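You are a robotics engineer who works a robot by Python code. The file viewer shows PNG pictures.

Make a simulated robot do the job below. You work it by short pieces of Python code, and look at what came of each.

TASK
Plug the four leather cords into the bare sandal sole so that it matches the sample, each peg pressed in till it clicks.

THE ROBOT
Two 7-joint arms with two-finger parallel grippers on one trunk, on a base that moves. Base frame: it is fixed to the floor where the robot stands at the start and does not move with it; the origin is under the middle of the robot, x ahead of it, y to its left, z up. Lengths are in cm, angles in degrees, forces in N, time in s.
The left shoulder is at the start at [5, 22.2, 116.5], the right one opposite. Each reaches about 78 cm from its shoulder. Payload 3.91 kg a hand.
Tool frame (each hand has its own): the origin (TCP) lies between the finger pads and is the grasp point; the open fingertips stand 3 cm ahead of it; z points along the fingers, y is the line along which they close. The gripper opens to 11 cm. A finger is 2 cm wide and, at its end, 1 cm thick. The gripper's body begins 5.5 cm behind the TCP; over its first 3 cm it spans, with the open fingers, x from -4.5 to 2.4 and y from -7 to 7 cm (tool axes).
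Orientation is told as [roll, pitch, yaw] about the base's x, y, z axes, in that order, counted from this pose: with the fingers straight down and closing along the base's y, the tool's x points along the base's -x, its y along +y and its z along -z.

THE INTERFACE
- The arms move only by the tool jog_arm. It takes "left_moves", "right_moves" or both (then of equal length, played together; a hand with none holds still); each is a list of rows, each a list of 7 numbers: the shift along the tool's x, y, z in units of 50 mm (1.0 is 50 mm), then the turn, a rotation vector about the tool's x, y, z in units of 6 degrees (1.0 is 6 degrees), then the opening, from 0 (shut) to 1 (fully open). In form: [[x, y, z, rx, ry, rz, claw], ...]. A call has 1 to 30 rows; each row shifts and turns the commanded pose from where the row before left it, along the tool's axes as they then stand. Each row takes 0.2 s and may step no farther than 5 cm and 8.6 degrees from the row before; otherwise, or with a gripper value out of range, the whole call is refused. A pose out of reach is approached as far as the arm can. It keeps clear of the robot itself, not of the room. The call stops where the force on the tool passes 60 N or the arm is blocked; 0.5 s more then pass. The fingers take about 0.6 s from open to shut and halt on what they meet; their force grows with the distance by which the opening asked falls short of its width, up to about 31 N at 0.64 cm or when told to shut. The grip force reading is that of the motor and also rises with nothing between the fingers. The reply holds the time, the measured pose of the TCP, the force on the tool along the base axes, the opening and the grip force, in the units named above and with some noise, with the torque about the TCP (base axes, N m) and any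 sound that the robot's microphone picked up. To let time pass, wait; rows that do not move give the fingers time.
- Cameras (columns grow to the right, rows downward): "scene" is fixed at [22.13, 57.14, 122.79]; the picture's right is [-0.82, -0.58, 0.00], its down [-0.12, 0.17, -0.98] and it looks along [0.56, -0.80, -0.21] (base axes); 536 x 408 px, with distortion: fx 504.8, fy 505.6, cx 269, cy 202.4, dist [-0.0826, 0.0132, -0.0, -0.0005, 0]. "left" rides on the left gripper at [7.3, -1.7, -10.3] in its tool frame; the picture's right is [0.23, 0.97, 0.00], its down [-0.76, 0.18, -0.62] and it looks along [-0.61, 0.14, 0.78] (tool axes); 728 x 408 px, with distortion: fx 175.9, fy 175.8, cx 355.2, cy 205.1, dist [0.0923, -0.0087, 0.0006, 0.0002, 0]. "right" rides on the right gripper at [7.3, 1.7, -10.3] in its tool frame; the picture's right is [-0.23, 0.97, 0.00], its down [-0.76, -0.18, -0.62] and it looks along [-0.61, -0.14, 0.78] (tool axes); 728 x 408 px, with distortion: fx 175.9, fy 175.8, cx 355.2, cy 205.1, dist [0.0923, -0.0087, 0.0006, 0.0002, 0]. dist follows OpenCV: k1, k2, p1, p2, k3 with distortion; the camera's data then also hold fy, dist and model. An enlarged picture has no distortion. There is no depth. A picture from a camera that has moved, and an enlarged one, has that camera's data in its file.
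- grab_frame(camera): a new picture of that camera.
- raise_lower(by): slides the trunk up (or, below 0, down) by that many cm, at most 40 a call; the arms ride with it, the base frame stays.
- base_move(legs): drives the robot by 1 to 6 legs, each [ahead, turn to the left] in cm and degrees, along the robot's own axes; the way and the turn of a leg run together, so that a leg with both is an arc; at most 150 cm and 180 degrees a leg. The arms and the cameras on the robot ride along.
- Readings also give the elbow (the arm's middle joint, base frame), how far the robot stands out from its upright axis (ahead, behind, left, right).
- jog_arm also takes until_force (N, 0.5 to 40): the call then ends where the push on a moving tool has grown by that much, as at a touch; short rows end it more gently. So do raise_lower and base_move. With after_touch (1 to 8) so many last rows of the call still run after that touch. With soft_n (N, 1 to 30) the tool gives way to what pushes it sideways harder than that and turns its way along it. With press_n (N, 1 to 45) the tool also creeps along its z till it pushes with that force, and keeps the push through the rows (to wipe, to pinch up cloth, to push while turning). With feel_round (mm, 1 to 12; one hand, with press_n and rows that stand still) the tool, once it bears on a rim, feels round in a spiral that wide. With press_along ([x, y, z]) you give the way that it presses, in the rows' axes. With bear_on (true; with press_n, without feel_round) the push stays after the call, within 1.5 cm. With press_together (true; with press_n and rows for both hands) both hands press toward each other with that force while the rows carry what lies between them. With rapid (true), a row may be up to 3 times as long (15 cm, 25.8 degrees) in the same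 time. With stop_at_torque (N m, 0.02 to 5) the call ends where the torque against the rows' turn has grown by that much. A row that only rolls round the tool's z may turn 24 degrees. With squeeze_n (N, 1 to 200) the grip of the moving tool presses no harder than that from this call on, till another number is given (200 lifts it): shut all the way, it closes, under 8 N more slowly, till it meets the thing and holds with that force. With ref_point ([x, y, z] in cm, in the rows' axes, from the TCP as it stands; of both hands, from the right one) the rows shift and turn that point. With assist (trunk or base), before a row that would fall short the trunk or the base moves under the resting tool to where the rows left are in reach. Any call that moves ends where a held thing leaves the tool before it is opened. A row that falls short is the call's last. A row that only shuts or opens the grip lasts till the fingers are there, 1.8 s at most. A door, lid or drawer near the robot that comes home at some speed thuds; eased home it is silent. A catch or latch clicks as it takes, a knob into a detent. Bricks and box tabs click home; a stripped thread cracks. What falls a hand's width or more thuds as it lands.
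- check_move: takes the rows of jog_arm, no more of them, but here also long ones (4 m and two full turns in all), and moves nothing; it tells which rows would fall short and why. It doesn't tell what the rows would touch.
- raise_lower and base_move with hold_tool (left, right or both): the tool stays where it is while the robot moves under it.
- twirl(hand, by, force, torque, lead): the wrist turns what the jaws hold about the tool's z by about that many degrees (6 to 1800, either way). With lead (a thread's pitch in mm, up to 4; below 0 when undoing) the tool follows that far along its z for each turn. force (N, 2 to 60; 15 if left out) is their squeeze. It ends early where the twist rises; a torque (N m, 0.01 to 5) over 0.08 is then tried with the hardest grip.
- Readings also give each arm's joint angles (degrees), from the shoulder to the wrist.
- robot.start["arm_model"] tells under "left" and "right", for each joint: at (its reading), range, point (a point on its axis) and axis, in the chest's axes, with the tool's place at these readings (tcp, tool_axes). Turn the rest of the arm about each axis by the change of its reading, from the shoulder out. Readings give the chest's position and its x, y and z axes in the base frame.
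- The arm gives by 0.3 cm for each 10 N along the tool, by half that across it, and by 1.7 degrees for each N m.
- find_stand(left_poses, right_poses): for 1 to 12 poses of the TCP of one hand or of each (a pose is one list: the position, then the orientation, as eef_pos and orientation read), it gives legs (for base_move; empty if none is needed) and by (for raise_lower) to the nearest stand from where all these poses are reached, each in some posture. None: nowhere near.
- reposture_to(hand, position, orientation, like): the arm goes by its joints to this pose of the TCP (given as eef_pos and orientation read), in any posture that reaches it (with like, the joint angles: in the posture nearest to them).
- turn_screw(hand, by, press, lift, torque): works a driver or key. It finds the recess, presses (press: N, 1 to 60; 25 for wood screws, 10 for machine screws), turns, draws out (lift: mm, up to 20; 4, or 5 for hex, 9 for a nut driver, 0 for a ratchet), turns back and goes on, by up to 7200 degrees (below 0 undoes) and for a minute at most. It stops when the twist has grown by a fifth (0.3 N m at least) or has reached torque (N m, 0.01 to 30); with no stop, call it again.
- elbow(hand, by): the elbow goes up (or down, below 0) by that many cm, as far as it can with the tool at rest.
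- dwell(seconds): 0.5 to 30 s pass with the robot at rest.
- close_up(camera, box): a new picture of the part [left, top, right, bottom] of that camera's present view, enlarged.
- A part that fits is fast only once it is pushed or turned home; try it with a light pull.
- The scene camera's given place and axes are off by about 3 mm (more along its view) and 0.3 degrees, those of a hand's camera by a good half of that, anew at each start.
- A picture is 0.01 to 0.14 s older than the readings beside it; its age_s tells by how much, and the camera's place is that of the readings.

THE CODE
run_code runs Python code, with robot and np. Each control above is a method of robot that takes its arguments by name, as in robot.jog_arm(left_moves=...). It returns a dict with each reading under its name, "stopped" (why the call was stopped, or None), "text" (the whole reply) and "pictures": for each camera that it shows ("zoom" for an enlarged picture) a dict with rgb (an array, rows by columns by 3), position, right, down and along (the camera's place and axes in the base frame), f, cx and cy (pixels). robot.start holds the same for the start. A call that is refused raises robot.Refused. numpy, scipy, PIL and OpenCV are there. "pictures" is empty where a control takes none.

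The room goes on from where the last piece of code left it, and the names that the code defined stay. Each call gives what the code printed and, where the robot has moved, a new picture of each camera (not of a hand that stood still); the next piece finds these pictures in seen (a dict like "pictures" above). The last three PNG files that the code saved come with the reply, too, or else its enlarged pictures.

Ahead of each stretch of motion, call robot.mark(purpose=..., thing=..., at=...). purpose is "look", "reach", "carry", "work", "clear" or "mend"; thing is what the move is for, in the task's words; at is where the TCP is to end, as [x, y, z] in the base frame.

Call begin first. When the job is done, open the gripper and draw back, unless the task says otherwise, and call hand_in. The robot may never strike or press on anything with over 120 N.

Request:
begin()

```text
The code runs in /workdir/runs/start0.
t: 0.0
left_eef_pos: [40.08, 5.15, 109.59]
left_orientation: [-0.1, -0.1, 0.1]
left_ft_force: [-0.2, 0.0, -0.8]
left_moment: [0.04, 0.0, -0.02]
left_gripper_width: 11.0
left_grasp_force: 0.0
left_joint angles: [102.0, 23.7, -81.6, 99.8, -76.6, 100.9, -101.7]
left_elbow: [32.4, 32.06, 122.59]
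right_eef_pos: [28.59, -28.57, 112.31]
right_orientation: [-0.1, 0.1, 0.0]
right_ft_force: [-0.5, 0.0, 0.0]
right_moment: [0.01, -0.03, -0.02]
right_gripper_width: 11.01
right_grasp_force: 0.0
right_joint angles: [-6.3, 114.1, 31.3, 129.7, -56.4, 91.8, -131.6]
right_elbow: [7.9, -49.01, 129.24]
trunk travel left (down, up): [-40.7, 7.5]
robot x, y, heading: [-0.41, -0.12, -0.2]
stands out: [44.5, 29.3, 38.2, 56.2]
chest position: [0.01, -0.02, 116.5]
chest axes: [[1.0, 0.0, 0.0], [0.0, 1.0, 0.0], [0.0, 0.0, 1.0]]
at 0 s; pictures: scene, right, left
```

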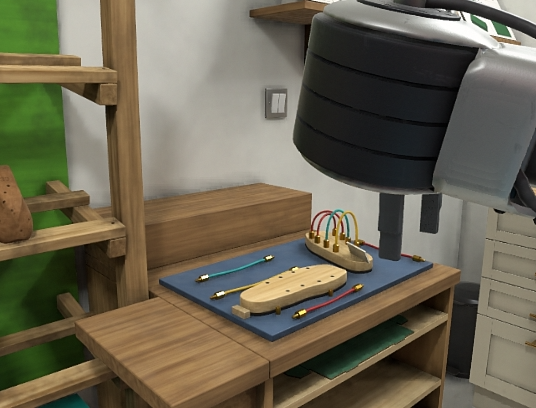

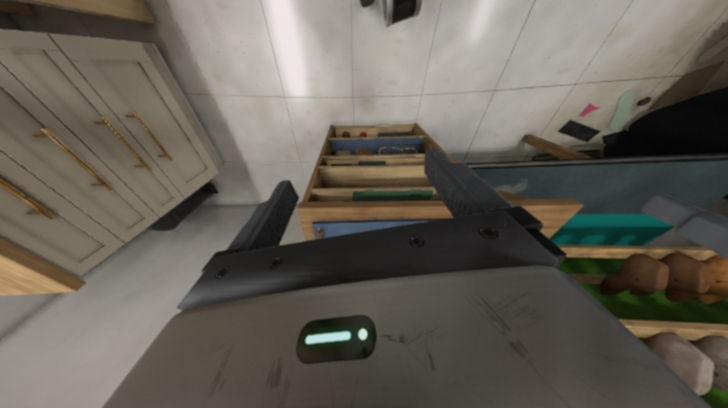

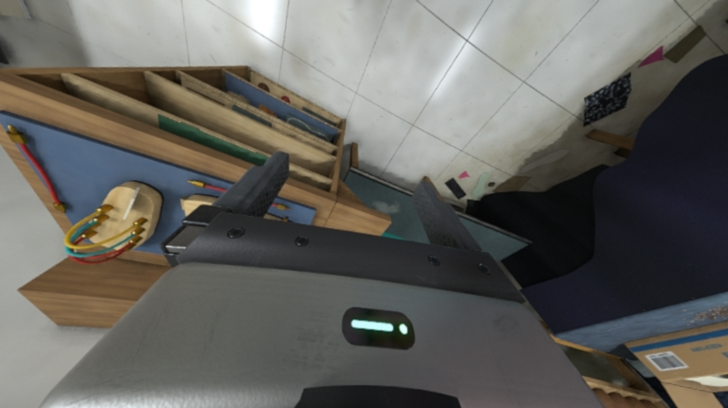

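```python
from PIL import Image
import json
def save(p,name):
    Image.fromarray(p['rgb']).save(name)
print(robot.start.keys())
for k,p in robot.start['pictures'].items():
    print(k,{a:b for a,b in p.items() if a!='rgb'})
r=robot.close_up(camera='scene',box=[150,190,450,360]); z0=r['pictures']['zoom']; save(z0,'z0.png'); print({a:b for a,b in z0.items() if a!='rgb'},z0['rgb'].shape)
r=robot.close_up(camera='scene',box=[295,200,385,280]); z1=r['pictures']['zoom']; save(z1,'z1.png')
r=robot.close_up(camera='scene',box=[230,250,370,340]); z2=r['pictures']['zoom']; save(z2,'z2.png')
print(robot.start['arm_model'])
```

```text
dict_keys(['stopped', 'text', 't', 'left_eef_pos', 'left_orientation', 'left_ft_force', 'left_moment', 'left_gripper_width', 'left_grasp_force', 'left_joint angles', 'left_elbow', 'right_eef_pos', 'right_orientation', 'right_ft_force', 'right_moment', 'right_gripper_width', 'right_grasp_force', 'right_joint angles', 'right_elbow', 'trunk travel left (down, up)', 'robot x, y, heading', 'stands out', 'chest position', 'chest axes', 'pictures', 'arm_model'])
scene {'position': array([ 22.13,  57.14, 122.79]), 'right': array([-0.8161, -0.5779,  0.    ]), 'down': array([-0.1233,  0.1742, -0.977 ]), 'along': array([ 0.5646, -0.7973, -0.2134]), 'f': 504.8, 'cx': 269.0, 'cy': 202.4, 'fy': 505.6, 'dist': array([-0.0826,  0.0132, -0.    , -0.0005,  0.    ]), 'model': 'radial', 'age_s': 0.105}
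right {'position': array([ 21.25, -26.89, 122.57]), 'right': array([2.272e-01, 9.738e-01, 3.000e-04]), 'down': array([ 0.7618, -0.178 ,  0.6229]), 'along': array([ 0.6066, -0.1414, -0.7823]), 'f': 175.9, 'cx': 355.2, 'cy': 205.1, 'fy': 175.8, 'dist': array([ 0.0923, -0.0087,  0.0006,  0.0002,  0.    ]), 'model': 'radial', 'age_s': 0.109}
left {'position': array([ 32.73,   3.5 , 119.87]), 'right': array([-0.2294,  0.9734, -0.0011]), 'down': array([0.7615, 0.1801, 0.6227]), 'along': array([ 0.6063,  0.142 , -0.7825]), 'f': 175.9, 'cx': 355.2, 'cy': 205.1, 'fy': 175.8, 'dist': array([ 0.0923, -0.0087,  0.0006,  0.0002,  0.    ]), 'model': 'radial', 'age_s': 0.111}
{'position': array([ 22.13,  57.14, 122.79]), 'right': array([-0.8161, -0.5779,  0.    ]), 'down': array([-0.1233,  0.1742, -0.977 ]), 'along': array([ 0.5646, -0.7973, -0.2134]), 'f': 887.0, 'cx': 211.6, 'cy': 74.2, 'age_s': 0.105} (408, 536, 3)
{'left': {'at': [102.04, 23.71, -81.61, 99.82, -76.64, 100.93, -101.72], 'range': [[-66.0, 170.0], [-23.0, 147.0], [-147.0, 147.0], [2.0, 144.0], [-164.0, 164.0], [-115.0, 115.0], [-172.0, 172.0]], 'point': [[5.0, 15.78, 0.0], [5.0, 22.22, 0.0], [12.99, 25.81, 1.71], [32.37, 32.38, 6.14], [36.1, 24.0, 8.34], [40.03, 5.18, 12.06], [40.03, 5.18, 6.56]], 'axis': [[0.0, -1.0, 0.0], [-0.2087, 0.0, 0.978], [-0.8954, -0.4021, -0.1911], [0.2638, -0.1336, -0.9553], [-0.2006, 0.9611, -0.1898], [0.9789, 0.2043, -0.0001], [0.0001, 0.0002, 1.0]], 'slides': [False, False, False, False, False, False, False], 'tcp': [40.03, 5.18, -6.94], 'tool_axes': [[-1.0, -0.0012, 0.0001], [-0.0012, 1.0, -0.0002], [-0.0001, -0.0002, -1.0]]}, 'right': {'at': [-6.26, 114.08, 31.28, 129.74, -56.36, 91.78, -131.62], 'range': [[-66.0, 170.0], [-23.0, 147.0], [-147.0, 147.0], [2.0, 144.0], [-164.0, 164.0],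 [-115.0, 115.0], [-172.0, 172.0]], 'point': [[5.0, -15.78, 0.0], [5.0, -22.22, 0.0], [5.4, -30.38, 3.62], [8.13, -48.97, 12.83], [15.47, -43.22, 14.22], [28.49, -28.6, 14.84], [28.49, -28.6, 9.34]], 'axis': [[0.0, -1.0, 0.0], [-0.994, 0.0, 0.109], [0.0445, -0.913, 0.4056], [-0.4311, 0.3487, 0.8322], [0.6645, 0.7466, 0.0314], [-0.747, 0.6649, 0.0001], [0.0002, 0.0003, -1.0]], 'slides': [False, False, False, False, False, False, False], 'tcp': [28.49, -28.6, -4.16], 'tool_axes': [[-1.0, 0.001, -0.0002], [0.001, 1.0, 0.0003], [0.0002, 0.0003, -1.0]]}}
at 0 s; pictures: z0.png, z1.png, z2.png
```

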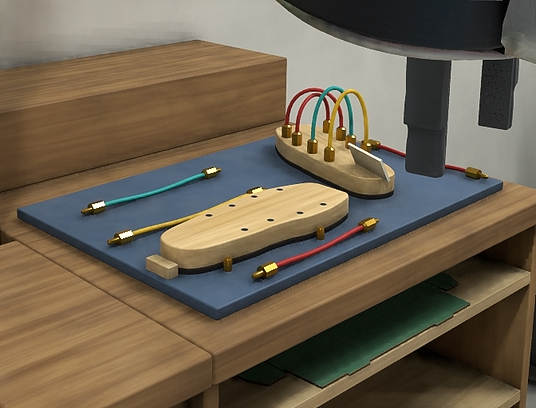

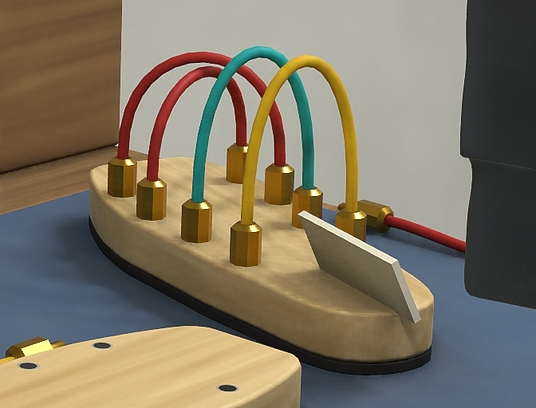

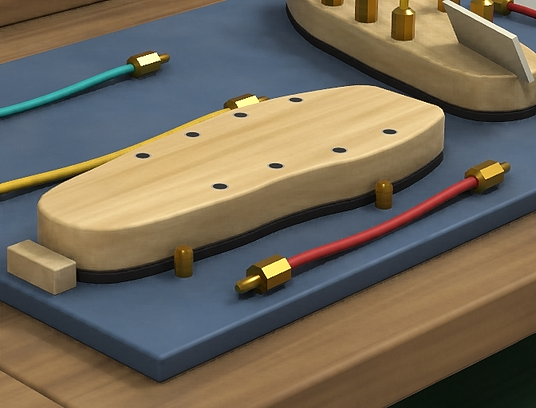

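```python
def zoom(cam,box,name=None):
    r=robot.close_up(camera=cam,box=[int(round(b)) for b in box]); z=r['pictures']['zoom']
    if name: save(z,name)
    return z
zl0=zoom('left',[0,100,200,290],'a.png')
zl1=zoom('left',[140,140,340,270],'b.png')
zr0=zoom('right',[280,170,460,270],'c.png')
print(zl0['rgb'].shape)
```

```text
(409, 728, 3)
at 0 s; pictures: a.png, b.png, c.png
```

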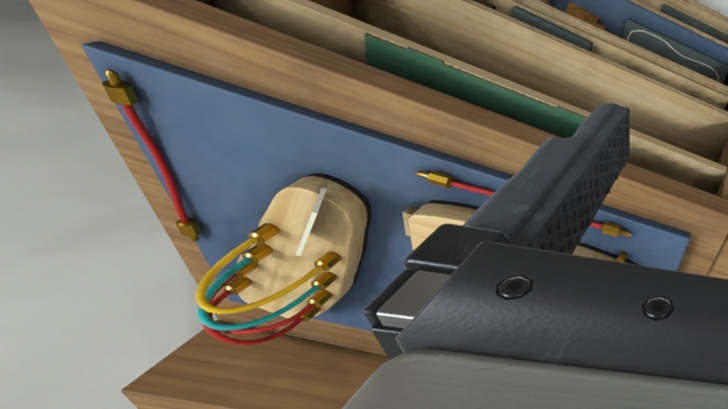

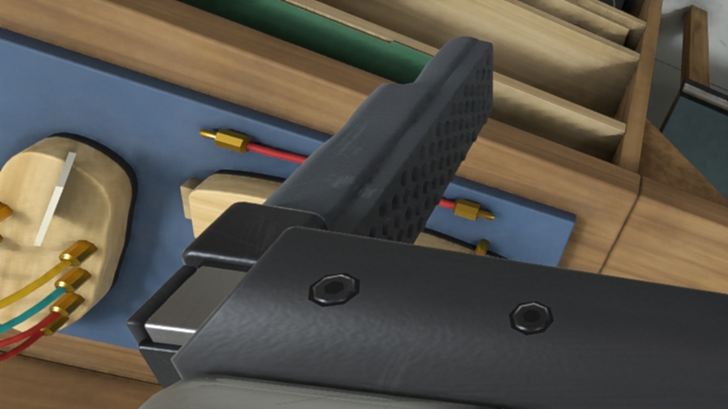

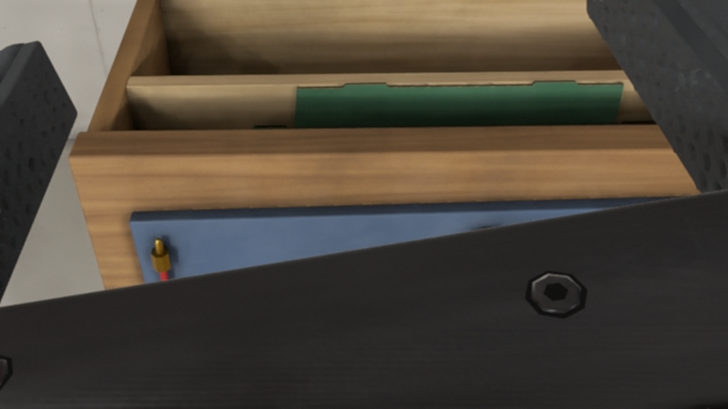

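```python
import cv2
from scipy.spatial.transform import Rotation as Rot
from scipy.optimize import least_squares
np.set_printoptions(precision=2,suppress=True,linewidth=150)
def ray(p,uv):
    u,v=uv
    if 'dist' in p and p['dist'] is not None:
        K=np.array([[p['f'],0,p['cx']],[0,p.get('fy',p['f']),p['cy']],[0,0,1]])
        x,y=cv2.undistortPointsIter(np.array([[[u,v]]],float),K,np.array(p['dist'],float),None,None,(3,100,1e-9))[0,0]
    else:
        x=(u-p['cx'])/p['f']; y=(v-p['cy'])/p.get('fy',p['f'])
    d=x*np.array(p['right'])+y*np.array(p['down'])+np.array(p['along'])
    return np.array(p['position'],float),d/np.linalg.norm(d)
def proj(p,X):
    d=np.array(X,float)-p['position']
    c=np.array([d@p['right'],d@p['down'],d@p['along']])
    x,y=c[:2]/c[2]
    if 'dist' in p and p['dist'] is not None:
        k1,k2,p1,p2,k3=p['dist']; r2=x*x+y*y; s=1+k1*r2+k2*r2**2+k3*r2**3
        x,y=x*s+2*p1*x*y+p2*(r2+2*x*x), y*s+p1*(r2+2*y*y)+2*p2*x*y
    return np.array([p['f']*x+p['cx'],p.get('fy',p['f'])*y+p['cy']])
def tri(*obs):
    A=np.zeros((3,3));b=np.zeros(3);rs=[]
    for p,uv in obs:
        o,d=ray(p,uv);M=np.eye(3)-np.outer(d,d);A+=M;b+=M@o;rs.append((o,M))
    X=np.linalg.solve(A,b)
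    return X,np.array([np.linalg.norm(M@(X-o)) for o,M in rs])
def onz(p,uv,z):
    o,d=ray(p,uv); return o+d*(z-o[2])/d[2]
print('mat corner near right',tri((z0,(503,181)),(zl0,(83,45)),(zr0,(131,219))))
print('mat corner near left',tri((z0,(217,309)),(zl1,(577,220))))
print('red near tip L',tri((z2,(238,288)),(zl1,(494,217))))
print('red near hex L',tri((z2,(270,274)),(zl1,(467,210))))
print('red near hex R',tri((z2,(486,176)),(zl1,(232,141))))
print('red near tip R',tri((z2,(510,166)),(zl1,(200,133))))
print('red far hex near',tri((z0,(474,173)),(zl0,(120,92)),(zr0,(161,260))))
print('red far hex far',tri((z1,(375,215)),(zl0,(189,228))))
print('sample yellow L',tri((z1,(246,244)),(zl0,(327,260))))
print('sample yellow R',tri((z1,(351,230)),(zl0,(264,233))))
```

```text
mat corner near right (array([ 52.69, -46.43,  87.11]), array([0.39, 0.58, 0.26]))
mat corner near left (array([61.47,  0.74, 87.49]), array([0.05, 0.05]))
red near tip L (array([61.8 , -5.18, 88.16]), array([0.09, 0.09]))
red near hex L (array([61.46, -7.08, 88.2 ]), array([0.14, 0.14]))
red near hex R (array([ 58.69, -21.91,  88.41]), array([0.22, 0.22]))
red near tip R (array([ 58.35, -23.69,  88.48]), array([0.3, 0.3]))
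red far hex near (array([ 55.98, -45.35,  87.88]), array([0.41, 0.51, 0.12]))
red far hex far (array([ 69.45, -46.21,  89.22]), array([0.31, 0.31]))
sample yellow L (array([ 68.75, -32.61,  91.34]), array([0.14, 0.14]))
sample yellow R (array([ 65.92, -36.32,  91.55]), array([0.2, 0.2]))
at 0 s; pictures: none, as the robot has not moved
```

```python
def montage(ps,name,cols=2):
    ims=[p['rgb'] if isinstance(p,dict) else p for p in ps]
    h=max(i.shape[0] for i in ims);w=max(i.shape[1] for i in ims)
    rows=(len(ims)+cols-1)//cols
    M=np.zeros((h*rows,w*cols,3),np.uint8)
    for k,i in enumerate(ims):
        M[(k//cols)*h:(k//cols)*h+i.shape[0],(k%cols)*w:(k%cols)*w+i.shape[1]]=i
    Image.fromarray(M).save(name)
S0=robot.start['pictures']['scene']
def zs(u,v,w=60,name=None):
    h=w*408/536
    return zoom('scene',[u-w/2,v-h/2,u+w/2,v+h/2],name)
sa=zs(210,287,60);sb=zs(282,264,60);sc=zs(302,312,40);sd=zs(354,288,40)
montage([sa,sb,sc,sd],'a.png')
se=zs(415,258,40);sf=zs(358,244,40);sg=zs(272,285,50);sh=zs(308,277,50)
montage([se,sf,sg,sh],'b.png')
si=zs(333,230,60); 
Image.fromarray(si['rgb']).resize((1072,816),Image.LANCZOS).save('c.png')
```

```text
at 0 s; pictures: a.png, b.png, c.png
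```

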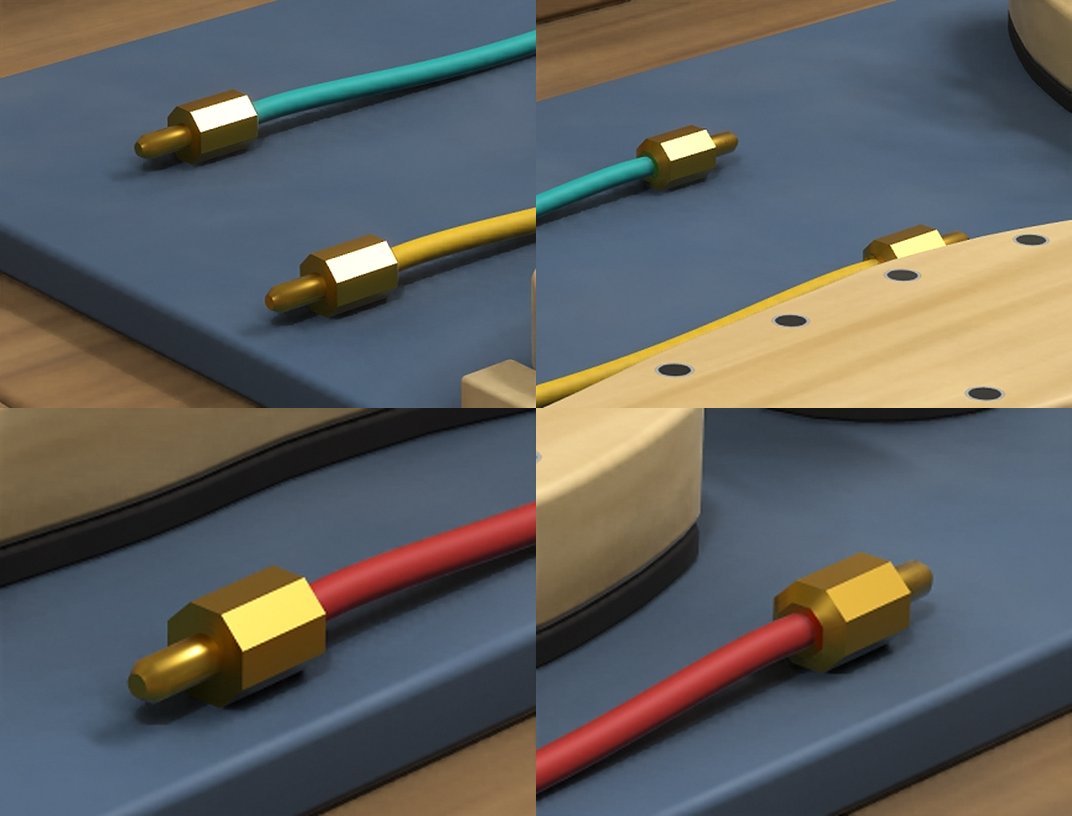

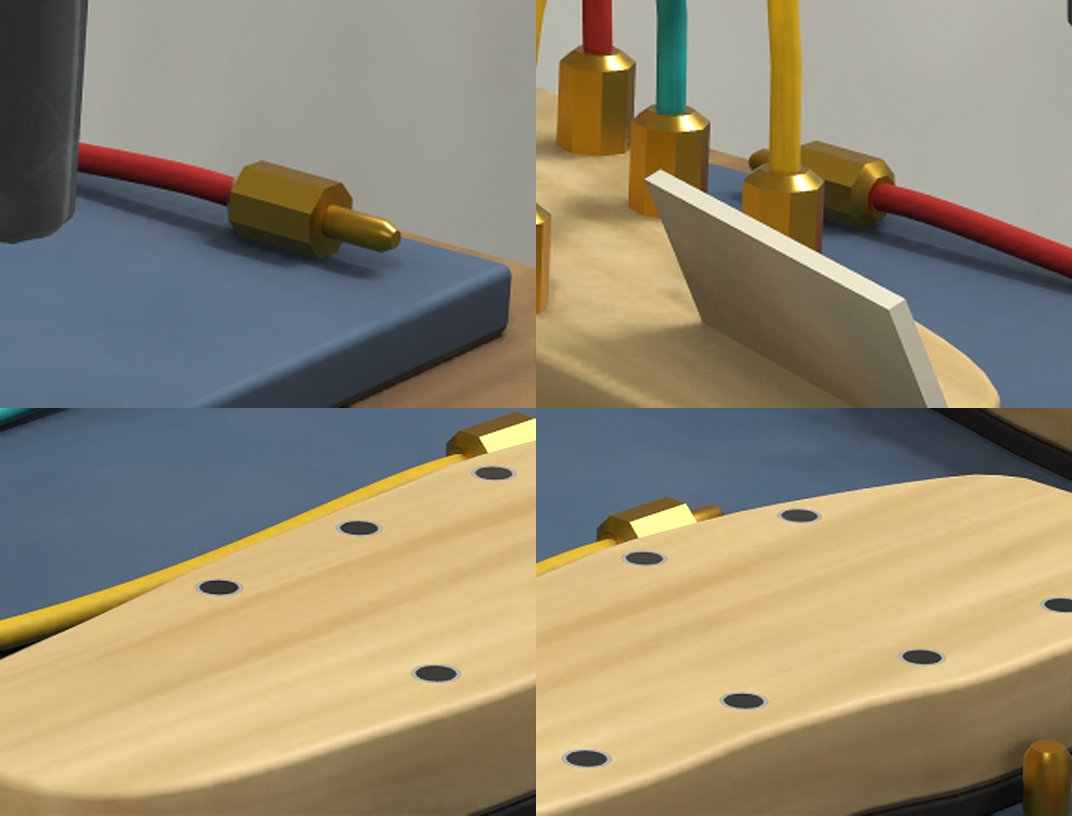

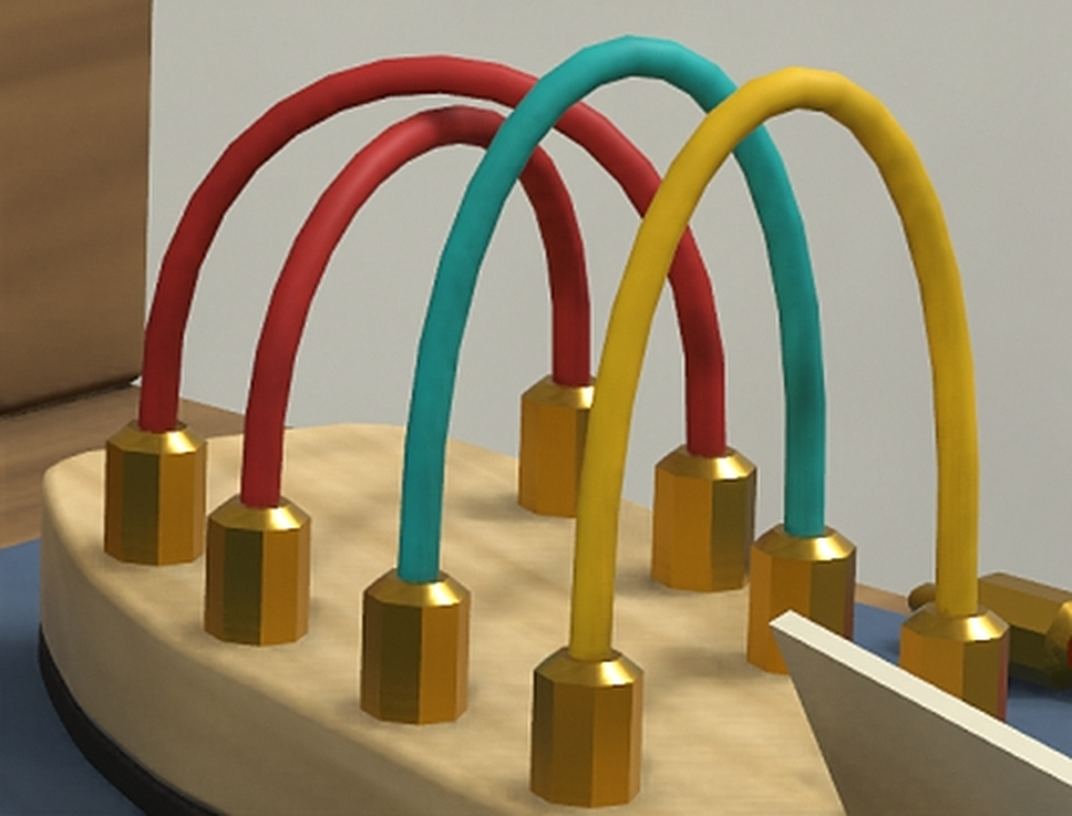

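```python
holes_px={'F4':(143,155.5),'F3':(192.5,134),'F2':(240,115),'F1':(296,100),'N4':(220,186),'N3':(276,166),'N2':(339.5,150.5),'N1':(390,131.5)}
for zt in (90.0,90.5):
    H={k:onz(z2,v,zt) for k,v in holes_px.items()}
    print(zt)
    for k in H: print(k,H[k])
    for i in '1234': print(i,np.linalg.norm(H['F'+i]-H['N'+i]))
    print([np.linalg.norm(H[r+str(i)]-H[r+str(i+1)]).round(2) for r in 'FN' for i in (1,2,3)])
# sample head centres
sp={'L1':(156,497),'L2':(258,577),'L3':(415,655),'L4':(586,735),'R1':(568,455),'R2':(703,525),'R3':(802,607),'R4':(953,688)}
SH={k:onz(si,(v[0]/2,v[1]/2),91.3) for k,v in sp.items()}
for k in SH: print(k,SH[k])
for i in '1234': print(i,np.linalg.norm(SH['L'+i]-SH['R'+i]))
print([np.linalg.norm(SH[r+str(i)]-SH[r+str(i+1)]).round(2) for r in 'LR' for i in (1,2,3)])
zp=88.2
pegs={'tealL':(sa,(217,127),(141,149)),'yelL':(sa,(352,275),(271,301)),'tealR':(sb,(680-536,157),(735-536,140)),'yelR':(sb,(908-536,259),(965-536,240)),
'redNL':(sc,(247,636-408),(137,686-408)),'redNR':(sd,(850-536,609-408),(930-536,572-408)),'redFn':(se,(290,209),(395,239)),'redFf':(sf,(838-536,183),(753-536,158))}
PG={}
for k,(p,a,b) in pegs.items():
    A=onz(p,a,zp);B=onz(p,b,zp);PG[k]=(A,B);print(k,A,B,np.linalg.norm(A-B).round(2),np.degrees(np.arctan2(*(B-A)[[1,0]])).round(1))
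for a,b in (('tealL','tealR'),('yelL','yelR'),('redNL','redNR'),('redFn','redFf')): print(a,np.linalg.norm(PG[a][0]-PG[b][0]))
for n,uv in {'matFL':(17,210),'matNL':(217,309),'matNR':(503,181)}.items(): print(n,onz(z0,uv,87.5))
print('riser foot',onz(z0,(0,191),86.5),onz(z0,(285,120),86.5))
f1=zs(405,228,90,'a.png')
f2=zoom('left',[215,140,335,208],'b.png');f3=zoom('right',[400,140,520,208],'c.png')
```

```text
90.0
F4 [ 70.78 -11.1   90.  ]
F3 [ 70.46 -14.74  90.  ]
F2 [ 70.02 -18.25  90.  ]
F1 [ 68.89 -21.7   90.  ]
N4 [ 65.85 -10.09  90.  ]
N3 [ 65.06 -13.56  90.  ]
N2 [ 63.66 -16.92  90.  ]
N1 [ 62.92 -20.49  90.  ]
1 6.09418644353555
2 6.501299237061031
3 5.531822011762234
4 5.036457903981629
[np.float64(3.63), np.float64(3.54), np.float64(3.65), np.float64(3.65), np.float64(3.65), np.float64(3.56)]
90.5
F4 [ 70.04 -10.06  90.5 ]
F3 [ 69.73 -13.64  90.5 ]
F2 [ 69.29 -17.1   90.5 ]
F1 [ 68.18 -20.5   90.5 ]
N4 [65.18 -9.06 90.5 ]
N3 [ 64.41 -12.48  90.5 ]
N2 [ 63.02 -15.79  90.5 ]
N1 [ 62.3  -19.31  90.5 ]
1 6.0012589283855755
2 6.402163841558418
3 5.4474697395487
4 4.9596592168212
[np.float64(3.57), np.float64(3.49), np.float64(3.59), np.float64(3.59), np.float64(3.59), np.float64(3.5)]
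L1 [ 77.62 -37.9   91.3 ]
L2 [ 74.77 -35.55  91.3 ]
L3 [ 71.59 -33.78  91.3 ]
L4 [ 68.43 -32.15  91.3 ]
R1 [ 74.27 -42.68  91.3 ]
R2 [ 71.35 -40.78  91.3 ]
R3 [ 68.71 -38.27  91.3 ]
R4 [ 65.75 -36.29  91.3 ]
1 5.83531026548766
2 6.25285299009351
3 5.327971093439923
4 4.936571672686628
[np.float64(3.7), np.float64(3.63), np.float64(3.57), np.float64(3.48), np.float64(3.64), np.float64(3.56)]
tealL [84.58 -9.66 88.2 ] [85.02 -7.76 88.2 ] 1.95 77.1
yelL [76.87 -5.16 88.2 ] [77.31 -3.27 88.2 ] 1.95 76.8
tealR [ 81.4 -26.2  88.2] [ 81.05 -28.02  88.2 ] 1.85 -100.9
yelR [ 73.09 -23.37  88.2 ] [ 72.71 -25.18  88.2 ] 1.85 -102.0
redNL [61.27 -6.85 88.2 ] [61.6  -4.93 88.2 ] 1.95 80.1
redNR [ 58.59 -22.17  88.2 ] [ 58.27 -24.05  88.2 ] 1.91 -99.5
redFn [ 55.36 -44.55  88.2 ] [ 53.47 -44.05  88.2 ] 1.95 165.4
redFf [ 70.41 -48.49  88.2 ] [ 72.33 -49.03  88.2 ] 1.99 -15.6
tealL 16.847349672848477
yelL 18.592774936952818
redNL 15.552560798574884
redFn 15.564453725183252
matFL [92.59 -5.46 87.5 ]
matNL [61.53  0.72 87.5 ]
matNR [ 52.15 -45.86  87.5 ]
riser foot [100.96 -10.39  86.5 ] [ 89.62 -57.86  86.5 ]
at 0 s; pictures: a.png, b.png, c.png
```

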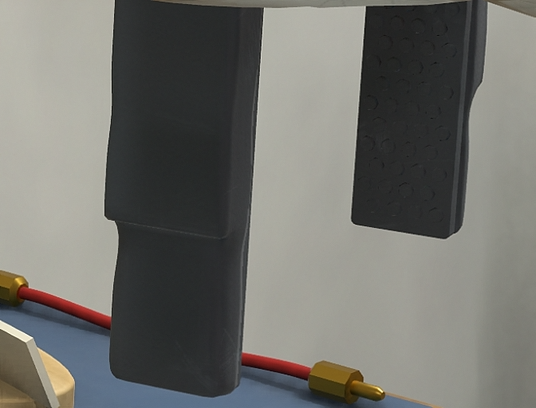

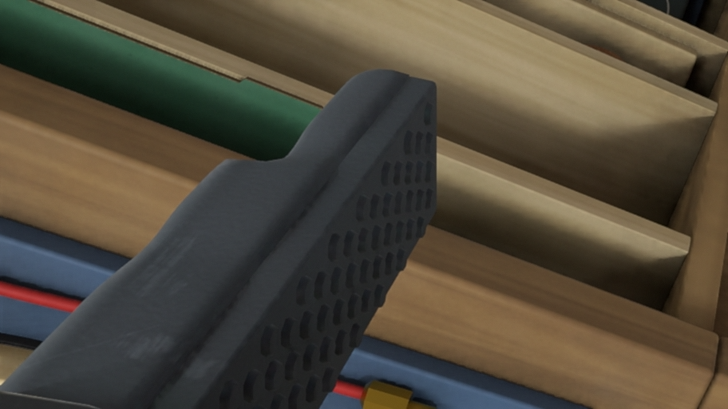

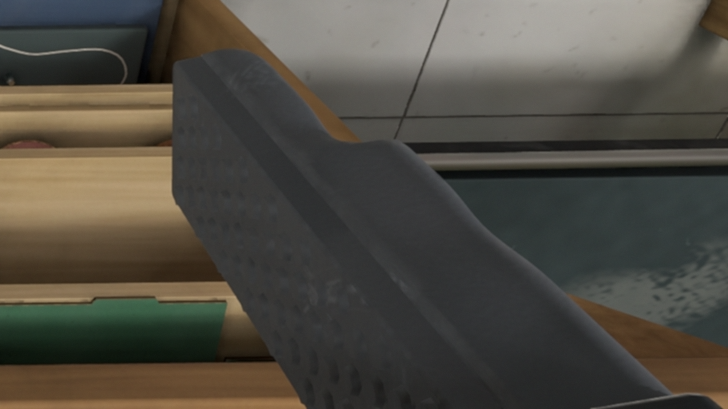

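```python
def colmask(rgb,c):
    hsv=cv2.cvtColor(rgb,cv2.COLOR_RGB2HSV).astype(int);h,s,v=hsv[...,0],hsv[...,1],hsv[...,2]
    if c=='red': return ((h<6)|(h>170))&(s>120)&(v>50)
    if c=='teal': return (h>80)&(h<97)&(s>120)&(v>50)
    if c=='yel': return (h>20)&(h<30)&(s>170)&(v>80)
zc=zs(328,300,85,'a.png'); zt_=zs(236,268,85,'b.png')
for z,c,a,b in((zc,'red','redNL','redNR'),(zt_,'teal','tealL','tealR')):
    m=colmask(z['rgb'],c);A=PG[a][0];B=PG[b][0];t=(B-A)/np.linalg.norm(B-A);n=np.cross(t,[0,0,1])
    out=[]
    for u in range(0,536,14):
        ys=np.nonzero(m[:,u])[0]
        if len(ys)>8:
            o,d=ray(z,(u,ys.mean()));X=o+d*((A-o)@n)/(d@n);out.append(((X-A)@t,X[2],len(ys)/z['f']*np.linalg.norm(X-o)))
    print(np.array(out).T)
import importlib
for m in ('mujoco','matplotlib','numba','jax','torch'):
    print(m,importlib.util.find_spec(m) is not None)
import time
```

```text
[[ 1.83  2.38  2.94  3.5   4.07  4.65  5.23  5.81  6.41  7.    7.6   8.21  8.82  9.44 10.07 10.7  11.33 11.97 12.62 13.28 13.94 14.62]
 [88.24 88.22 88.18 88.14 88.1  88.05 88.01 87.97 87.95 87.92 87.91 87.92 87.94 87.98 88.01 88.04 88.09 88.16 88.21 88.23 88.25 88.16]
 [ 0.56  0.53  0.53  0.54  0.49  0.51  0.52  0.52  0.49  0.52  0.53  0.53  0.53  0.56  0.54  0.57  0.57  0.55  0.55  0.55  0.55  0.35]]
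[[ 1.23  1.76  2.29  2.83  3.37  3.91  4.46  5.01  5.57  6.13  6.7   7.27  7.84  8.42  9.    9.59 10.18 10.78 11.38 11.99 12.6  13.22 13.84 14.47
  15.1  15.74]
 [88.31 88.32 88.31 88.27 88.24 88.2  88.16 88.11 88.07 88.03 88.01 87.97 87.96 87.98 87.97 87.99 88.   88.04 88.07 88.11 88.15 88.21 88.25 88.28
  88.3  88.25]
 [ 0.46  0.49  0.49  0.5   0.47  0.47  0.47  0.47  0.47  0.47  0.48  0.48  0.48  0.48  0.48  0.48  0.52  0.49  0.52  0.49  0.53  0.53  0.5   0.5
   0.5   0.43]]
mujoco True
matplotlib False
numba False
jax False
torch False
at 0 s; pictures: a.png, b.png
```

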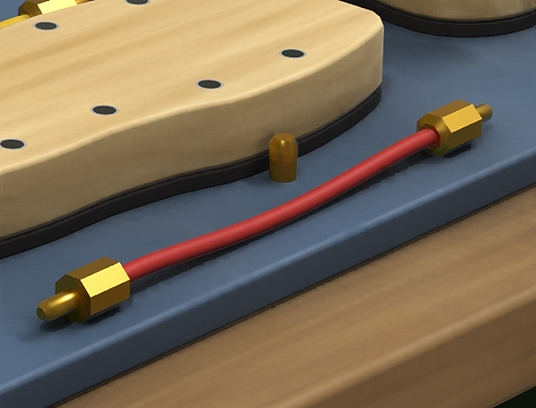

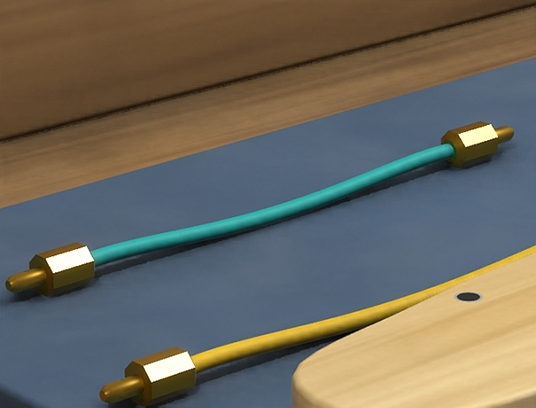

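```python
R0=robot.start['pictures']['right'];L0=robot.start['pictures']['left']
zb=zoom('right',[310,0,470,90],'a.png')
print('base bit',onz(R0,(390,27),0),onz(R0,(390,27),15),onz(R0,(420,10),10))
print('bench corner R',tri((S0,(461,271)),(zr0,(70,153))))
print('bench corner L',tri((z0,(212,357)),(zl1,(640,176))))
print('bench foot',onz(R0,(332,125),0),onz(R0,(418,123),0),onz(L0,(346,119),0))
AM=robot.start['arm_model']
def fk(side,q,full=False):
    m=AM[side];R=np.eye(3);t=np.zeros(3);pts=[];axs=[]
    for i in range(7):
        p=np.array(m['point'][i]);a=np.array(m['axis'][i]);a=a/np.linalg.norm(a)
        pts.append(R@p+t);axs.append(R@a)
        Ri=cv2.Rodrigues(a*np.radians(q[i]-m['at'][i]))[0]
        t=t+R@(p-Ri@p);R=R@Ri
    P=R@np.array(m['tcp'])+t;RT=R@np.array(m['tool_axes']).T
    return (P,RT,np.array(pts),np.array(axs)) if full else (P,RT)
RD=np.diag([-1.,1,-1])
def rpy2R(o): return Rot.from_euler('xyz',o,degrees=True).as_matrix()@RD
def R2rpy(R): return Rot.from_matrix(R@RD).as_euler('xyz',degrees=True)
BA=-11.3;BO=np.array([66.5,-14.7,0])
def az(a): a=np.radians(a+BA);return np.array([np.cos(a),np.sin(a),0])
U=az(0);V=az(90);Z=np.array([0,0,1.])
def b2w(u,v,z): return BO+u*U+v*V+z*Z
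def w2b(X): X=np.array(X)-BO;return np.stack([X@U,X@V,X@Z],-1)
def leanR(azim,tilt,cam_up):
    # body leans toward azim (bench frame) by tilt from the vertical
    d=az(azim);t=np.radians(tilt);z=-(np.cos(t)*Z+np.sin(t)*d);up=np.sin(t)*Z-np.cos(t)*d
    x=up if cam_up else -up
    return np.column_stack([x,np.cross(z,x),z])
def pose(X,R,off=(0,0,2.6)): return list(np.array(X)-R@np.array(off))+list(R2rpy(R))
for cu in (True,False):
    ps=[pose(PG['tealL'][0],leanR(270,42,not cu)),pose(PG['yelL'][0],leanR(270,42,not cu)),pose(PG['redNL'][0],leanR(270,42,not cu)),pose(PG['redFf'][0],leanR(180,42,not cu)),
    pose(H['F4']+Z,leanR(90,48,cu)),pose(H['F2']+Z,leanR(90,48,cu)),pose(H['N4']+Z,leanR(180,45,cu)),pose(H['N1']+Z,leanR(209,45,cu))]
    ps=[[float(x) for x in p] for p in ps]
    print(cu,robot.find_stand(right_poses=ps))
```

```text
base bit [15.07 -8.53  0.  ] [ 15.83 -10.78  15.  ] [14.03  2.34 10.  ]
bench corner R (array([ 46.9 , -48.76,  85.83]), array([0.03, 0.03]))
bench corner L (array([58.5 ,  4.89, 85.51]), array([0.66, 0.66]))
bench foot [ 48.57 -48.59   0.  ] [60.32  5.02  0.  ] [60.72  4.12  0.  ]
True {'stopped': None, 'text': 'legs: [[0.0, 26.6], [16.77, 0.0], [0.0, 3.4]]\nby: 0.0', 'legs': [[0.0, 26.6], [16.77, 0.0], [0.0, 3.4]], 'by': 0.0, 'pictures': {}}
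False {'stopped': None, 'text': 'legs: [[0.0, 26.6], [16.77, 0.0], [0.0, 3.4]]\nby: 0.0', 'legs': [[0.0, 26.6], [16.77, 0.0], [0.0, 3.4]], 'by': 0.0, 'pictures': {}}
at 0 s; pictures: scene, a.png
```

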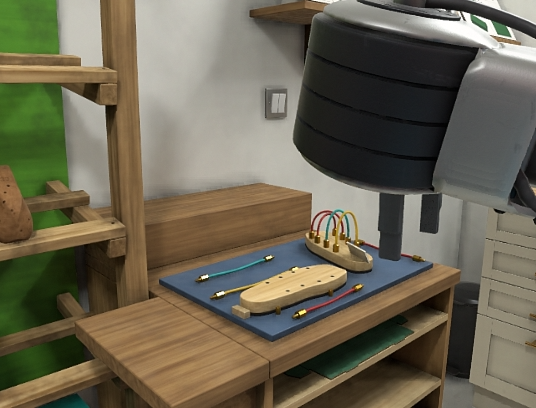

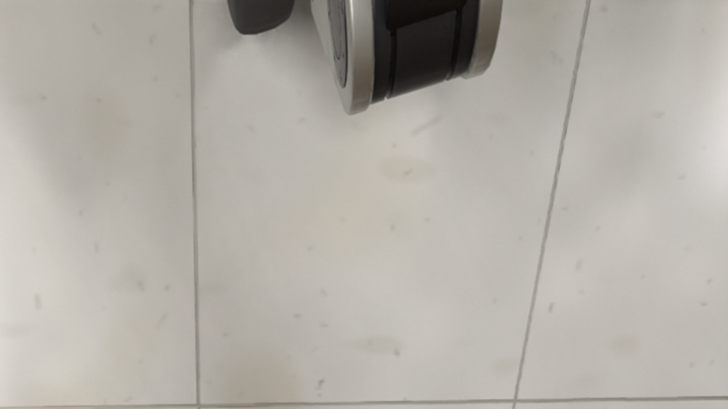

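```python
zq=zoom('left',[430,20,728,400],'a.png')
for uv in [(470,205),(520,200),(600,170),(590,250),(530,285),(728,55),(560,330),(728,300),(640,345),(530,240)]:
    o,d=ray(L0,uv);print(uv,d,onz(L0,uv,0) if d[2]<0 else None)
for uv in [(352,114),(490,65),(255,33)]:
    print(uv,[onz(zb,uv,z) for z in (0,10,20,40)])
print('post',onz(S0,(133,303),85.8),w2b(onz(S0,(133,303),85.8)), 'ext',w2b(onz(S0,(75,322),85.8)),w2b(onz(S0,(165,402),85.8)))
```

```text
(470, 205) [ 0.39  0.64 -0.66] [103.27 119.02   0.  ]
(520, 200) [ 0.29  0.75 -0.6 ] [ 90.18 152.02   0.  ]
(600, 170) [ 0.12  0.82 -0.56] [ 57.67 179.66  -0.  ]
(590, 250) [ 0.32  0.85 -0.41] [127.17 254.58   0.  ]
(530, 285) [ 0.5   0.78 -0.37] [196.51 257.47   0.  ]
(728, 55) [-0.15  0.8  -0.57] [  0.51 171.17   0.  ]
(560, 330) [ 0.54  0.8  -0.25] [294.98 394.68   0.  ]
(728, 300) [ 0.26  0.93 -0.25] [160.99 458.51   0.  ]
(640, 345) [ 0.44  0.88 -0.2 ] [299.77 536.87   0.  ]
(530, 240) [ 0.39  0.78 -0.49] [128.53 196.02   0.  ]
(352, 114) [array([14.88, -9.84,  0.  ]), array([ 15.4 , -11.23,  10.  ]), array([ 15.92, -12.62,  20.  ]), array([ 16.96, -15.4 ,  40.  ])]
(490, 65) [array([14.42,  4.49,  0.  ]), array([14.98,  1.93, 10.  ]), array([15.54, -0.63, 20.  ]), array([16.65, -5.75, 40.  ])]
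(255, 33) [array([  6.64, -18.68,   0.  ]), array([  7.84, -19.35,  10.  ]), array([  9.03, -20.02,  20.  ]), array([ 11.41, -21.36,  40.  ])]
post [90.92  2.48 85.8 ] [20.58 21.63 85.8 ] ext [20.04 32.7  85.8 ] [-9.23 33.63 85.8 ]
at 0 s; pictures: a.png
```

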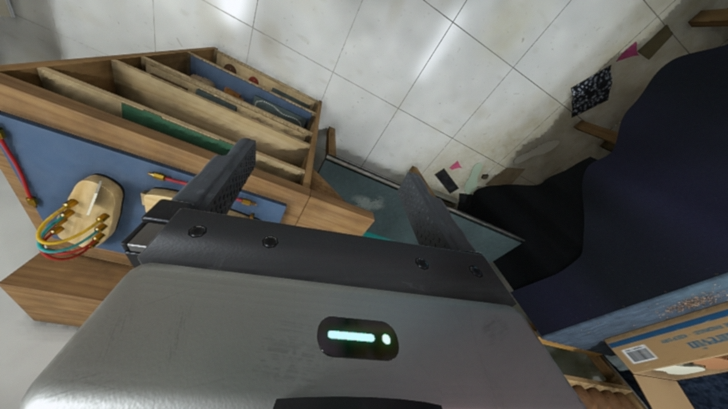

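```python
def ik(side,P,R,q0,w=0.02):
    rg=np.array(AM[side]['range']);q0=np.clip(np.array(q0,float),rg[:,0]+1,rg[:,1]-1)
    mid=rg.mean(1);hw=(rg[:,1]-rg[:,0])/2
    def f(q):
        p,r=fk(side,q)
        return np.r_[p-P,cv2.Rodrigues(r@R.T)[0].ravel()*30,w*(q-q0)*0.3,w*5*((q-mid)/hw)**9]
    s=least_squares(f,q0,bounds=(rg[:,0],rg[:,1]),max_nfev=30)
    return s.x,np.linalg.norm(s.fun[:6])
def chest(ahead,turn,dz=0):
    t=np.radians(turn)
    p=np.array([ahead*np.sinc(t/np.pi),ahead*(1-np.cos(t))/t if t else 0,116.5+dz])
    return p,Rot.from_euler('z',t).as_matrix()
def follow(side,keys,ch,q,n=5):
    cp,cR=ch;P0,R0_=fk(side,q)
    for name,X,R in keys:
        P1=cR.T@(X-R@np.array([0,0,2.6])-cp);R1=cR.T@R;rv=Rot.from_matrix(R1@R0_.T).as_rotvec();em=0
        for s in np.linspace(0,1,n+1)[1:]:
            q,e=ik(side,P0+(P1-P0)*s,Rot.from_rotvec(rv*s).as_matrix()@R0_,q);em=max(em,e)
        pts=fk(side,q,True)[2]
        print(name.ljust(8),q.round(0),round(em,2),'elbow',w2b(cp+cR@pts[3]).round(0),'wrist',w2b(cp+cR@pts[5]).round(0))
        P0,R0_=P1,R1
    return q
q0=robot.start['right_joint angles']
for ch in (chest(21,15),):
  for cu in (False,True):
    print('insert cam up',cu)
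    keys=[('redNL',PG['redNL'][0],leanR(270,40,not cu)),('F2',H['F2']+Z,leanR(90,50,cu)),('pk',b2w(-5,-6,89),leanR(209,0,False)),('N1',H['N1']+Z,leanR(209,50,False)),
    ('tealL',PG['tealL'][0],leanR(270,45,not cu)),('F3',H['F3']+Z,leanR(90,45,cu)),('pk',b2w(-6,2,89),leanR(180,-25,False)),('N3',H['N3']+Z,leanR(180,55,False)),
    ('yelL',PG['yelL'][0],leanR(270,45,not cu)),('F4',H['F4']+Z,leanR(90,45,cu)),('pk',b2w(-7,5,89),leanR(180,-25,False)),('N4',H['N4']+Z,leanR(180,55,False)),
    ('redFf',PG['redFf'][0],leanR(176,45,False)),('redFn',PG['redFn'][0],leanR(176,-35,False))]
    follow('right',keys,ch,q0)
```

```text
insert cam up False
redNL    [-47. 121.   9. 127. -53.   7. -51.] 0.01 elbow [-11. -27. 125.] wrist [ -7.  -7. 105.]
F2       [-66. 147.  41.  98. -82.  98. -11.] 5.21 elbow [ -6. -12. 126.] wrist [  2.  10. 109.]
pk       [ -47.  108.   28.  127.  -92.   67. -134.] 1.6 elbow [-14. -31. 122.] wrist [ -5.  -6. 111.]
N1       [ -53.   56.   29.  144. -153.   47. -142.] 1.76 elbow [-33. -37. 105.] wrist [-16. -14. 104.]
tealL    [  41.   27.   -1.   61. -115.   91.  -70.] 0.01 elbow [-11. -13.  98.] wrist [ 17.  -7. 103.]
F3       [  91.   30. -110.   83.  -95.  115.  -11.] 0.01 elbow [ -4.  -9. 116.] wrist [  3.  17. 107.]
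pk       [  84.   59.  -97.  103.  -72.   87. -112.] 0.0 elbow [ -8. -24. 114.] wrist [  3.   2. 109.]
N3       [  94.   49. -133.  144. -164.  102.  -48.] 0.07 elbow [ -6. -20. 117.] wrist [-20.   2. 104.]
yelL     [ 74.  61. -93.  89. -59.  41. -57.] 0.01 elbow [ -9. -25. 112.] wrist [  8.  -4. 103.]
F4       [  97.   20. -121.   77.  -84.  108.  -11.] 0.01 elbow [ -5.  -5. 119.] wrist [  3.  21. 107.]
pk       [  90.   54. -105.  103.  -69.   83. -109.] 0.0 elbow [ -7. -22. 116.] wrist [  2.   5. 109.]
N4       [  89.   43. -123.  140. -160.  106.  -50.] 0.01 elbow [ -5. -17. 115.] wrist [-20.   5. 104.]
redFf    [ 105.  115. -124.  106. -133.   34. -136.] 2.07 elbow [-31. -39. 112.] wrist [ -5. -31. 103.]
redFn    [  96.   91. -117.   77.  -76.  104. -165.] 0.01 elbow [-20. -36. 116.] wrist [  7. -32. 106.]
insert cam up True
redNL    [ -46.  136.   -0.  127. -109.  -11. -168.] 0.77 elbow [-10. -21. 130.] wrist [ -7.  -7. 105.]
F2       [ -66.  147.   42.  109.  -84.   98. -172.] 8.64 elbow [ -6. -12. 126.] wrist [ -4.  11. 108.]
pk       [ -48.  107.   30.  127.  -93.   68. -134.] 3.43 elbow [-14. -31. 122.] wrist [ -5.  -6. 111.]
N1       [ -53.   56.   29.  144. -153.   47. -141.] 1.76 elbow [-33. -37. 106.] wrist [-16. -14. 104.]
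tealL    [ -66.  147.    7.   71. -144.  -45. -118.] 2.48 elbow [ -6. -13. 125.] wrist [ 15.  -7. 105.]
F3       [ -66.  147.   46.  108.  -83.   95. -172.] 17.58 elbow [ -6. -12. 126.] wrist [ -4.  12. 110.]
pk       [ -60.  136.   31.  103.  -47.   63. -126.] 5.41 elbow [ -7. -18. 126.] wrist [  3.   2. 109.]
N3       [ -66.  147.   27.  144. -154.   92.  -28.] 0.76 elbow [ -6. -13. 125.] wrist [-19.   2. 104.]
yelL     [ -65.  138.   20.   89. -160.  -29. -112.] 2.19 elbow [ -6. -18. 124.] wrist [  8.  -4. 103.]
F4       [ -66.  147.   49.  108.  -82.   96. -172.] 18.44 elbow [ -6. -12. 126.] wrist [ -4.  13. 111.]
pk       [ -62.  141.   34.  103.  -45.   62. -123.] 7.44 elbow [ -7. -16. 126.] wrist [  2.   5. 109.]
N4       [ -66.  147.   33.  142. -150.   90.  -33.] 2.21 elbow [ -6. -13. 125.] wrist [-19.   4. 106.]
redFf    [  89.  112. -115.  106. -136.   29. -126.] 2.05 elbow [-30. -39. 116.] wrist [ -5. -31. 103.]
redFn    [  84.   91. -105.   77.  -76.  103. -165.] 0.01 elbow [-20. -36. 116.] wrist [  7. -32. 106.]
at 0 s; pictures: none, as the robot has not moved
```

```python
qg=[95,70,-110,125,-60,30,-50]
for ch in (chest(21,15,6),chest(24,15,6),chest(22,22,6)):
    print('shoulder',w2b(ch[0]+ch[1]@[5,-22.2,0]),'centre',w2b(ch[0]),'left tcp',w2b(ch[0]+ch[1]@[40,5.2,-6.9]))
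    keys=[('redNL',PG['redNL'][0],leanR(270,40,True)),('F2 29',H['F2']+Z,leanR(29,50,False)),('pk',b2w(-5,-6,89),leanR(209,0,True)),('N1',H['N1']+Z,leanR(209,60,True)),
    ('tealL',PG['tealL'][0],leanR(270,48,True)),('F3 0',H['F3']+Z,leanR(0,42,False)),('pk',b2w(-6,2,89),leanR(180,0,True)),('N3',H['N3']+Z,leanR(180,60,True)),
    ('yelL',PG['yelL'][0],leanR(270,42,True)),('F4 0',H['F4']+Z,leanR(0,48,False)),('F4 45',H['F4']+Z,leanR(45,48,False)),('F4 90',H['F4']+Z,leanR(90,48,False)),('pk',b2w(-7,5,89),leanR(180,0,False)),('N4',H['N4']+Z,leanR(180,60,False)),
    ('redFf',PG['redFf'][0],leanR(176,45,False)),('F1',H['F1']+Z,leanR(0,45,True))]
    follow('right',keys,ch,qg,n=4)
```

```text
shoulder [-33.95  -9.55 122.5 ] centre [-48.27   8.13 122.5 ] left tcp [-14.71  30.52 115.6 ]
redNL    [  85.   74. -124.  120.  -93.   20.  -27.] 0.01 elbow [-13. -31. 121.] wrist [ -7.  -7. 105.]
F2 29    [  83.   25. -126.   39.  -57.  112.    6.] 0.02 elbow [ -5.  -7. 118.] wrist [ 18.   6. 105.]
pk       [  98.   75. -125.  123. -104.   66.   47.] 0.01 elbow [-13. -31. 123.] wrist [ -5.  -6. 111.]
N1       [ 111.  128. -147.  139. -164.   23.   43.] 5.14 elbow [-37. -38. 115.] wrist [-18. -18. 106.]
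tealL    [  89.   39. -144.   52. -164.  -49.   68.] 3.87 elbow [ -5. -15. 120.] wrist [ 17.  -8. 103.]
F3 0     [  62.   26. -147.    2. -164. -110.  172.] 22.2 elbow [ -8. -10. 108.] wrist [ 19. -11.  97.]
pk       [  57.   24. -147.    2. -164.  -81.  166.] 30.11 elbow [ -9. -10. 106.] wrist [ 16. -10.  92.]
N3       [  35.  -18. -141.    2. -158.   76.  135.] 34.52 elbow [-25.   6.  99.] wrist [-14.  21.  77.]
yelL     [  67.   18. -145.    2. -163.  -78.   80.] 30.1 elbow [ -7.  -5. 110.] wrist [ 20.  -2. 100.]
F4 0     [  62.   22. -147.    2. -164. -112.  172.] 22.47 elbow [ -8.  -8. 108.] wrist [18. -8. 96.]
F4 45    [  68.   11. -147.    2. -164. -115.  172.] 33.55 elbow [ -8.  -2. 110.] wrist [ 18.   5. 100.]
F4 90    [ 170.  -23. -147.  142. -164.  -31.  138.] 44.52 elbow [-34.   5. 149.] wrist [-24.  11. 122.]
pk       [ 114.   39. -147.  120.  -93.   46.  -81.] 29.44 elbow [ -6. -16. 131.] wrist [ -7.   5. 111.]
N4       [  91.   27. -144.  130. -162.  104.  -28.] 0.01 elbow [ -4.  -9. 121.] wrist [-21.   5. 102.]
redFf    [ 109.  110. -139.   99. -149.   25. -118.] 5.49 elbow [-29. -39. 118.] wrist [ -5. -31. 103.]
F1       [  85.   44. -119.   52.  -50.  102. -153.] 0.01 elbow [ -5. -17. 120.] wrist [ 18.  -5. 107.]
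shoulder [-31.12  -8.59 122.5 ] centre [-45.44   9.1  122.5 ] left tcp [-11.88  31.48 115.6 ]
redNL    [  82.   78. -124.  126. -104.   20.  -19.] 0.01 elbow [-12. -31. 120.] wrist [ -7.  -7. 105.]
F2 29    [  86.   32. -123.   55.  -58.  108.   14.] 0.01 elbow [ -1. -10. 120.] wrist [ 18.   6. 105.]
pk       [  95.   80. -124.  129. -108.   68.   50.] 0.01 elbow [-12. -32. 122.] wrist [ -5.  -6. 111.]
N1       [ 107.  135. -147.  142. -164.   21.   37.] 4.74 elbow [-38. -37. 115.] wrist [-18. -18. 106.]
tealL    [  94.   44. -147.   64. -164.  -43.   65.] 3.51 elbow [ -2. -17. 122.] wrist [ 17.  -8. 103.]
F3 0     [  60.   26. -147.    2. -164. -111.  172.] 22.46 elbow [ -5.  -9. 107.] wrist [ 21. -11.  95.]
pk       [  55.   24. -147.    2. -164.  -82.  165.] 31.63 elbow [ -7.  -9. 105.] wrist [ 18. -11.  91.]
N3       [  29.  -19. -144.    2. -161.   82.  141.] 36.45 elbow [-25.   6.  97.] wrist [-16.  20.  74.]
yelL     [  66.   18. -144.    2. -162.  -80.   78.] 31.58 elbow [ -5.  -5. 109.] wrist [22. -2. 99.]
F4 0     [  60.   22. -147.    2. -164. -113.  172.] 22.54 elbow [ -6.  -7. 107.] wrist [21. -7. 95.]
F4 45    [  66.   11. -147.    2. -164. -115.  172.] 33.77 elbow [ -6.  -1. 109.] wrist [21.  6. 99.]
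F4 90    [ 170.  -23. -147.  143. -164.  -31.  138.] 41.3 elbow [-31.   6. 149.] wrist [-21.  11. 122.]
pk       [ 114.   41. -147.  126.  -99.   47.  -74.] 27.3 elbow [ -3. -16. 131.] wrist [ -7.   5. 111.]
N4       [  88.   24. -145.  134. -162.  110.  -23.] 0.01 elbow [ -1.  -6. 120.] wrist [-21.   5. 102.]
redFf    [ 112.  119. -138.  103. -144.   27. -131.] 5.57 elbow [-30. -38. 116.] wrist [ -5. -31. 103.]
F1       [  88.   50. -121.   64.  -50.   98. -148.] 0.01 elbow [ -3. -19. 121.] wrist [ 18.  -5. 107.]
shoulder [-31.49  -6.13 122.5 ] centre [-47.86   9.68 122.5 ] left tcp [-17.28  35.99 115.6 ]
redNL    [  83.   89. -125.  125.  -92.   20.  -33.] 0.0 elbow [-14. -30. 121.] wrist [ -7.  -7. 105.]
F2 29    [  86.   43. -123.   56.  -60.  108.   12.] 0.01 elbow [ -2.  -9. 120.] wrist [ 18.   6. 105.]
pk       [  94.   93. -122.  129. -108.   69.   43.] 0.01 elbow [-15. -31. 121.] wrist [ -5.  -6. 111.]
N1       [ 110.  147. -147.  139. -160.   19.   28.] 2.47 elbow [-41. -33. 113.] wrist [-19. -16. 104.]
tealL    [  93.   53. -147.   61. -164.  -46.   63.] 1.5 elbow [ -3. -15. 122.] wrist [ 17.  -8. 102.]
F3 0     [  58.   34. -147.    2. -164. -112.  172.] 20.49 elbow [ -6.  -8. 108.] wrist [ 21. -11.  96.]
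pk       [  53.   32. -147.    2. -164.  -84.  166.] 30.28 elbow [ -7.  -8. 106.] wrist [ 18. -10.  92.]
N3       [  27.  -11. -144.    2. -161.   80.  148.] 35.73 elbow [-25.   6.  96.] wrist [-16.  17.  71.]
yelL     [  64.   28. -142.    2. -160.  -82.   76.] 32.21 elbow [ -5.  -4. 109.] wrist [22. -3. 99.]
F4 0     [  58.   30. -147.    2. -164. -115.  172.] 20.61 elbow [ -6.  -6. 107.] wrist [20. -7. 95.]
F4 45    [  64.   19. -147.    2. -164. -115.  172.] 32.74 elbow [ -6.   0. 108.] wrist [20.  6. 97.]
F4 90    [  68.   16. -147.    2. -164. -115.  139.] 48.22 elbow [ -6.   2. 110.] wrist [ 20.   9. 100.]
pk       [  54.   28. -147.    2. -164.  -83.  -10.] 42.11 elbow [ -7.  -6. 105.] wrist [18. -6. 91.]
N4       [  33.  -16. -140.    2. -157.   81.  -43.] 36.21 elbow [-25.  10.  98.] wrist [-16.  25.  75.]
redFf    [  21.   65. -113.    2. -132.  -53.  -75.] 31.43 elbow [-13. -25. 109.] wrist [  5. -45.  98.]
F1       [  57.   37. -147.    2. -164. -115.    5.] 19.6 elbow [ -6. -10. 108.] wrist [ 20. -14.  96.]
at 0 s; pictures: none, as the robot has not moved
```

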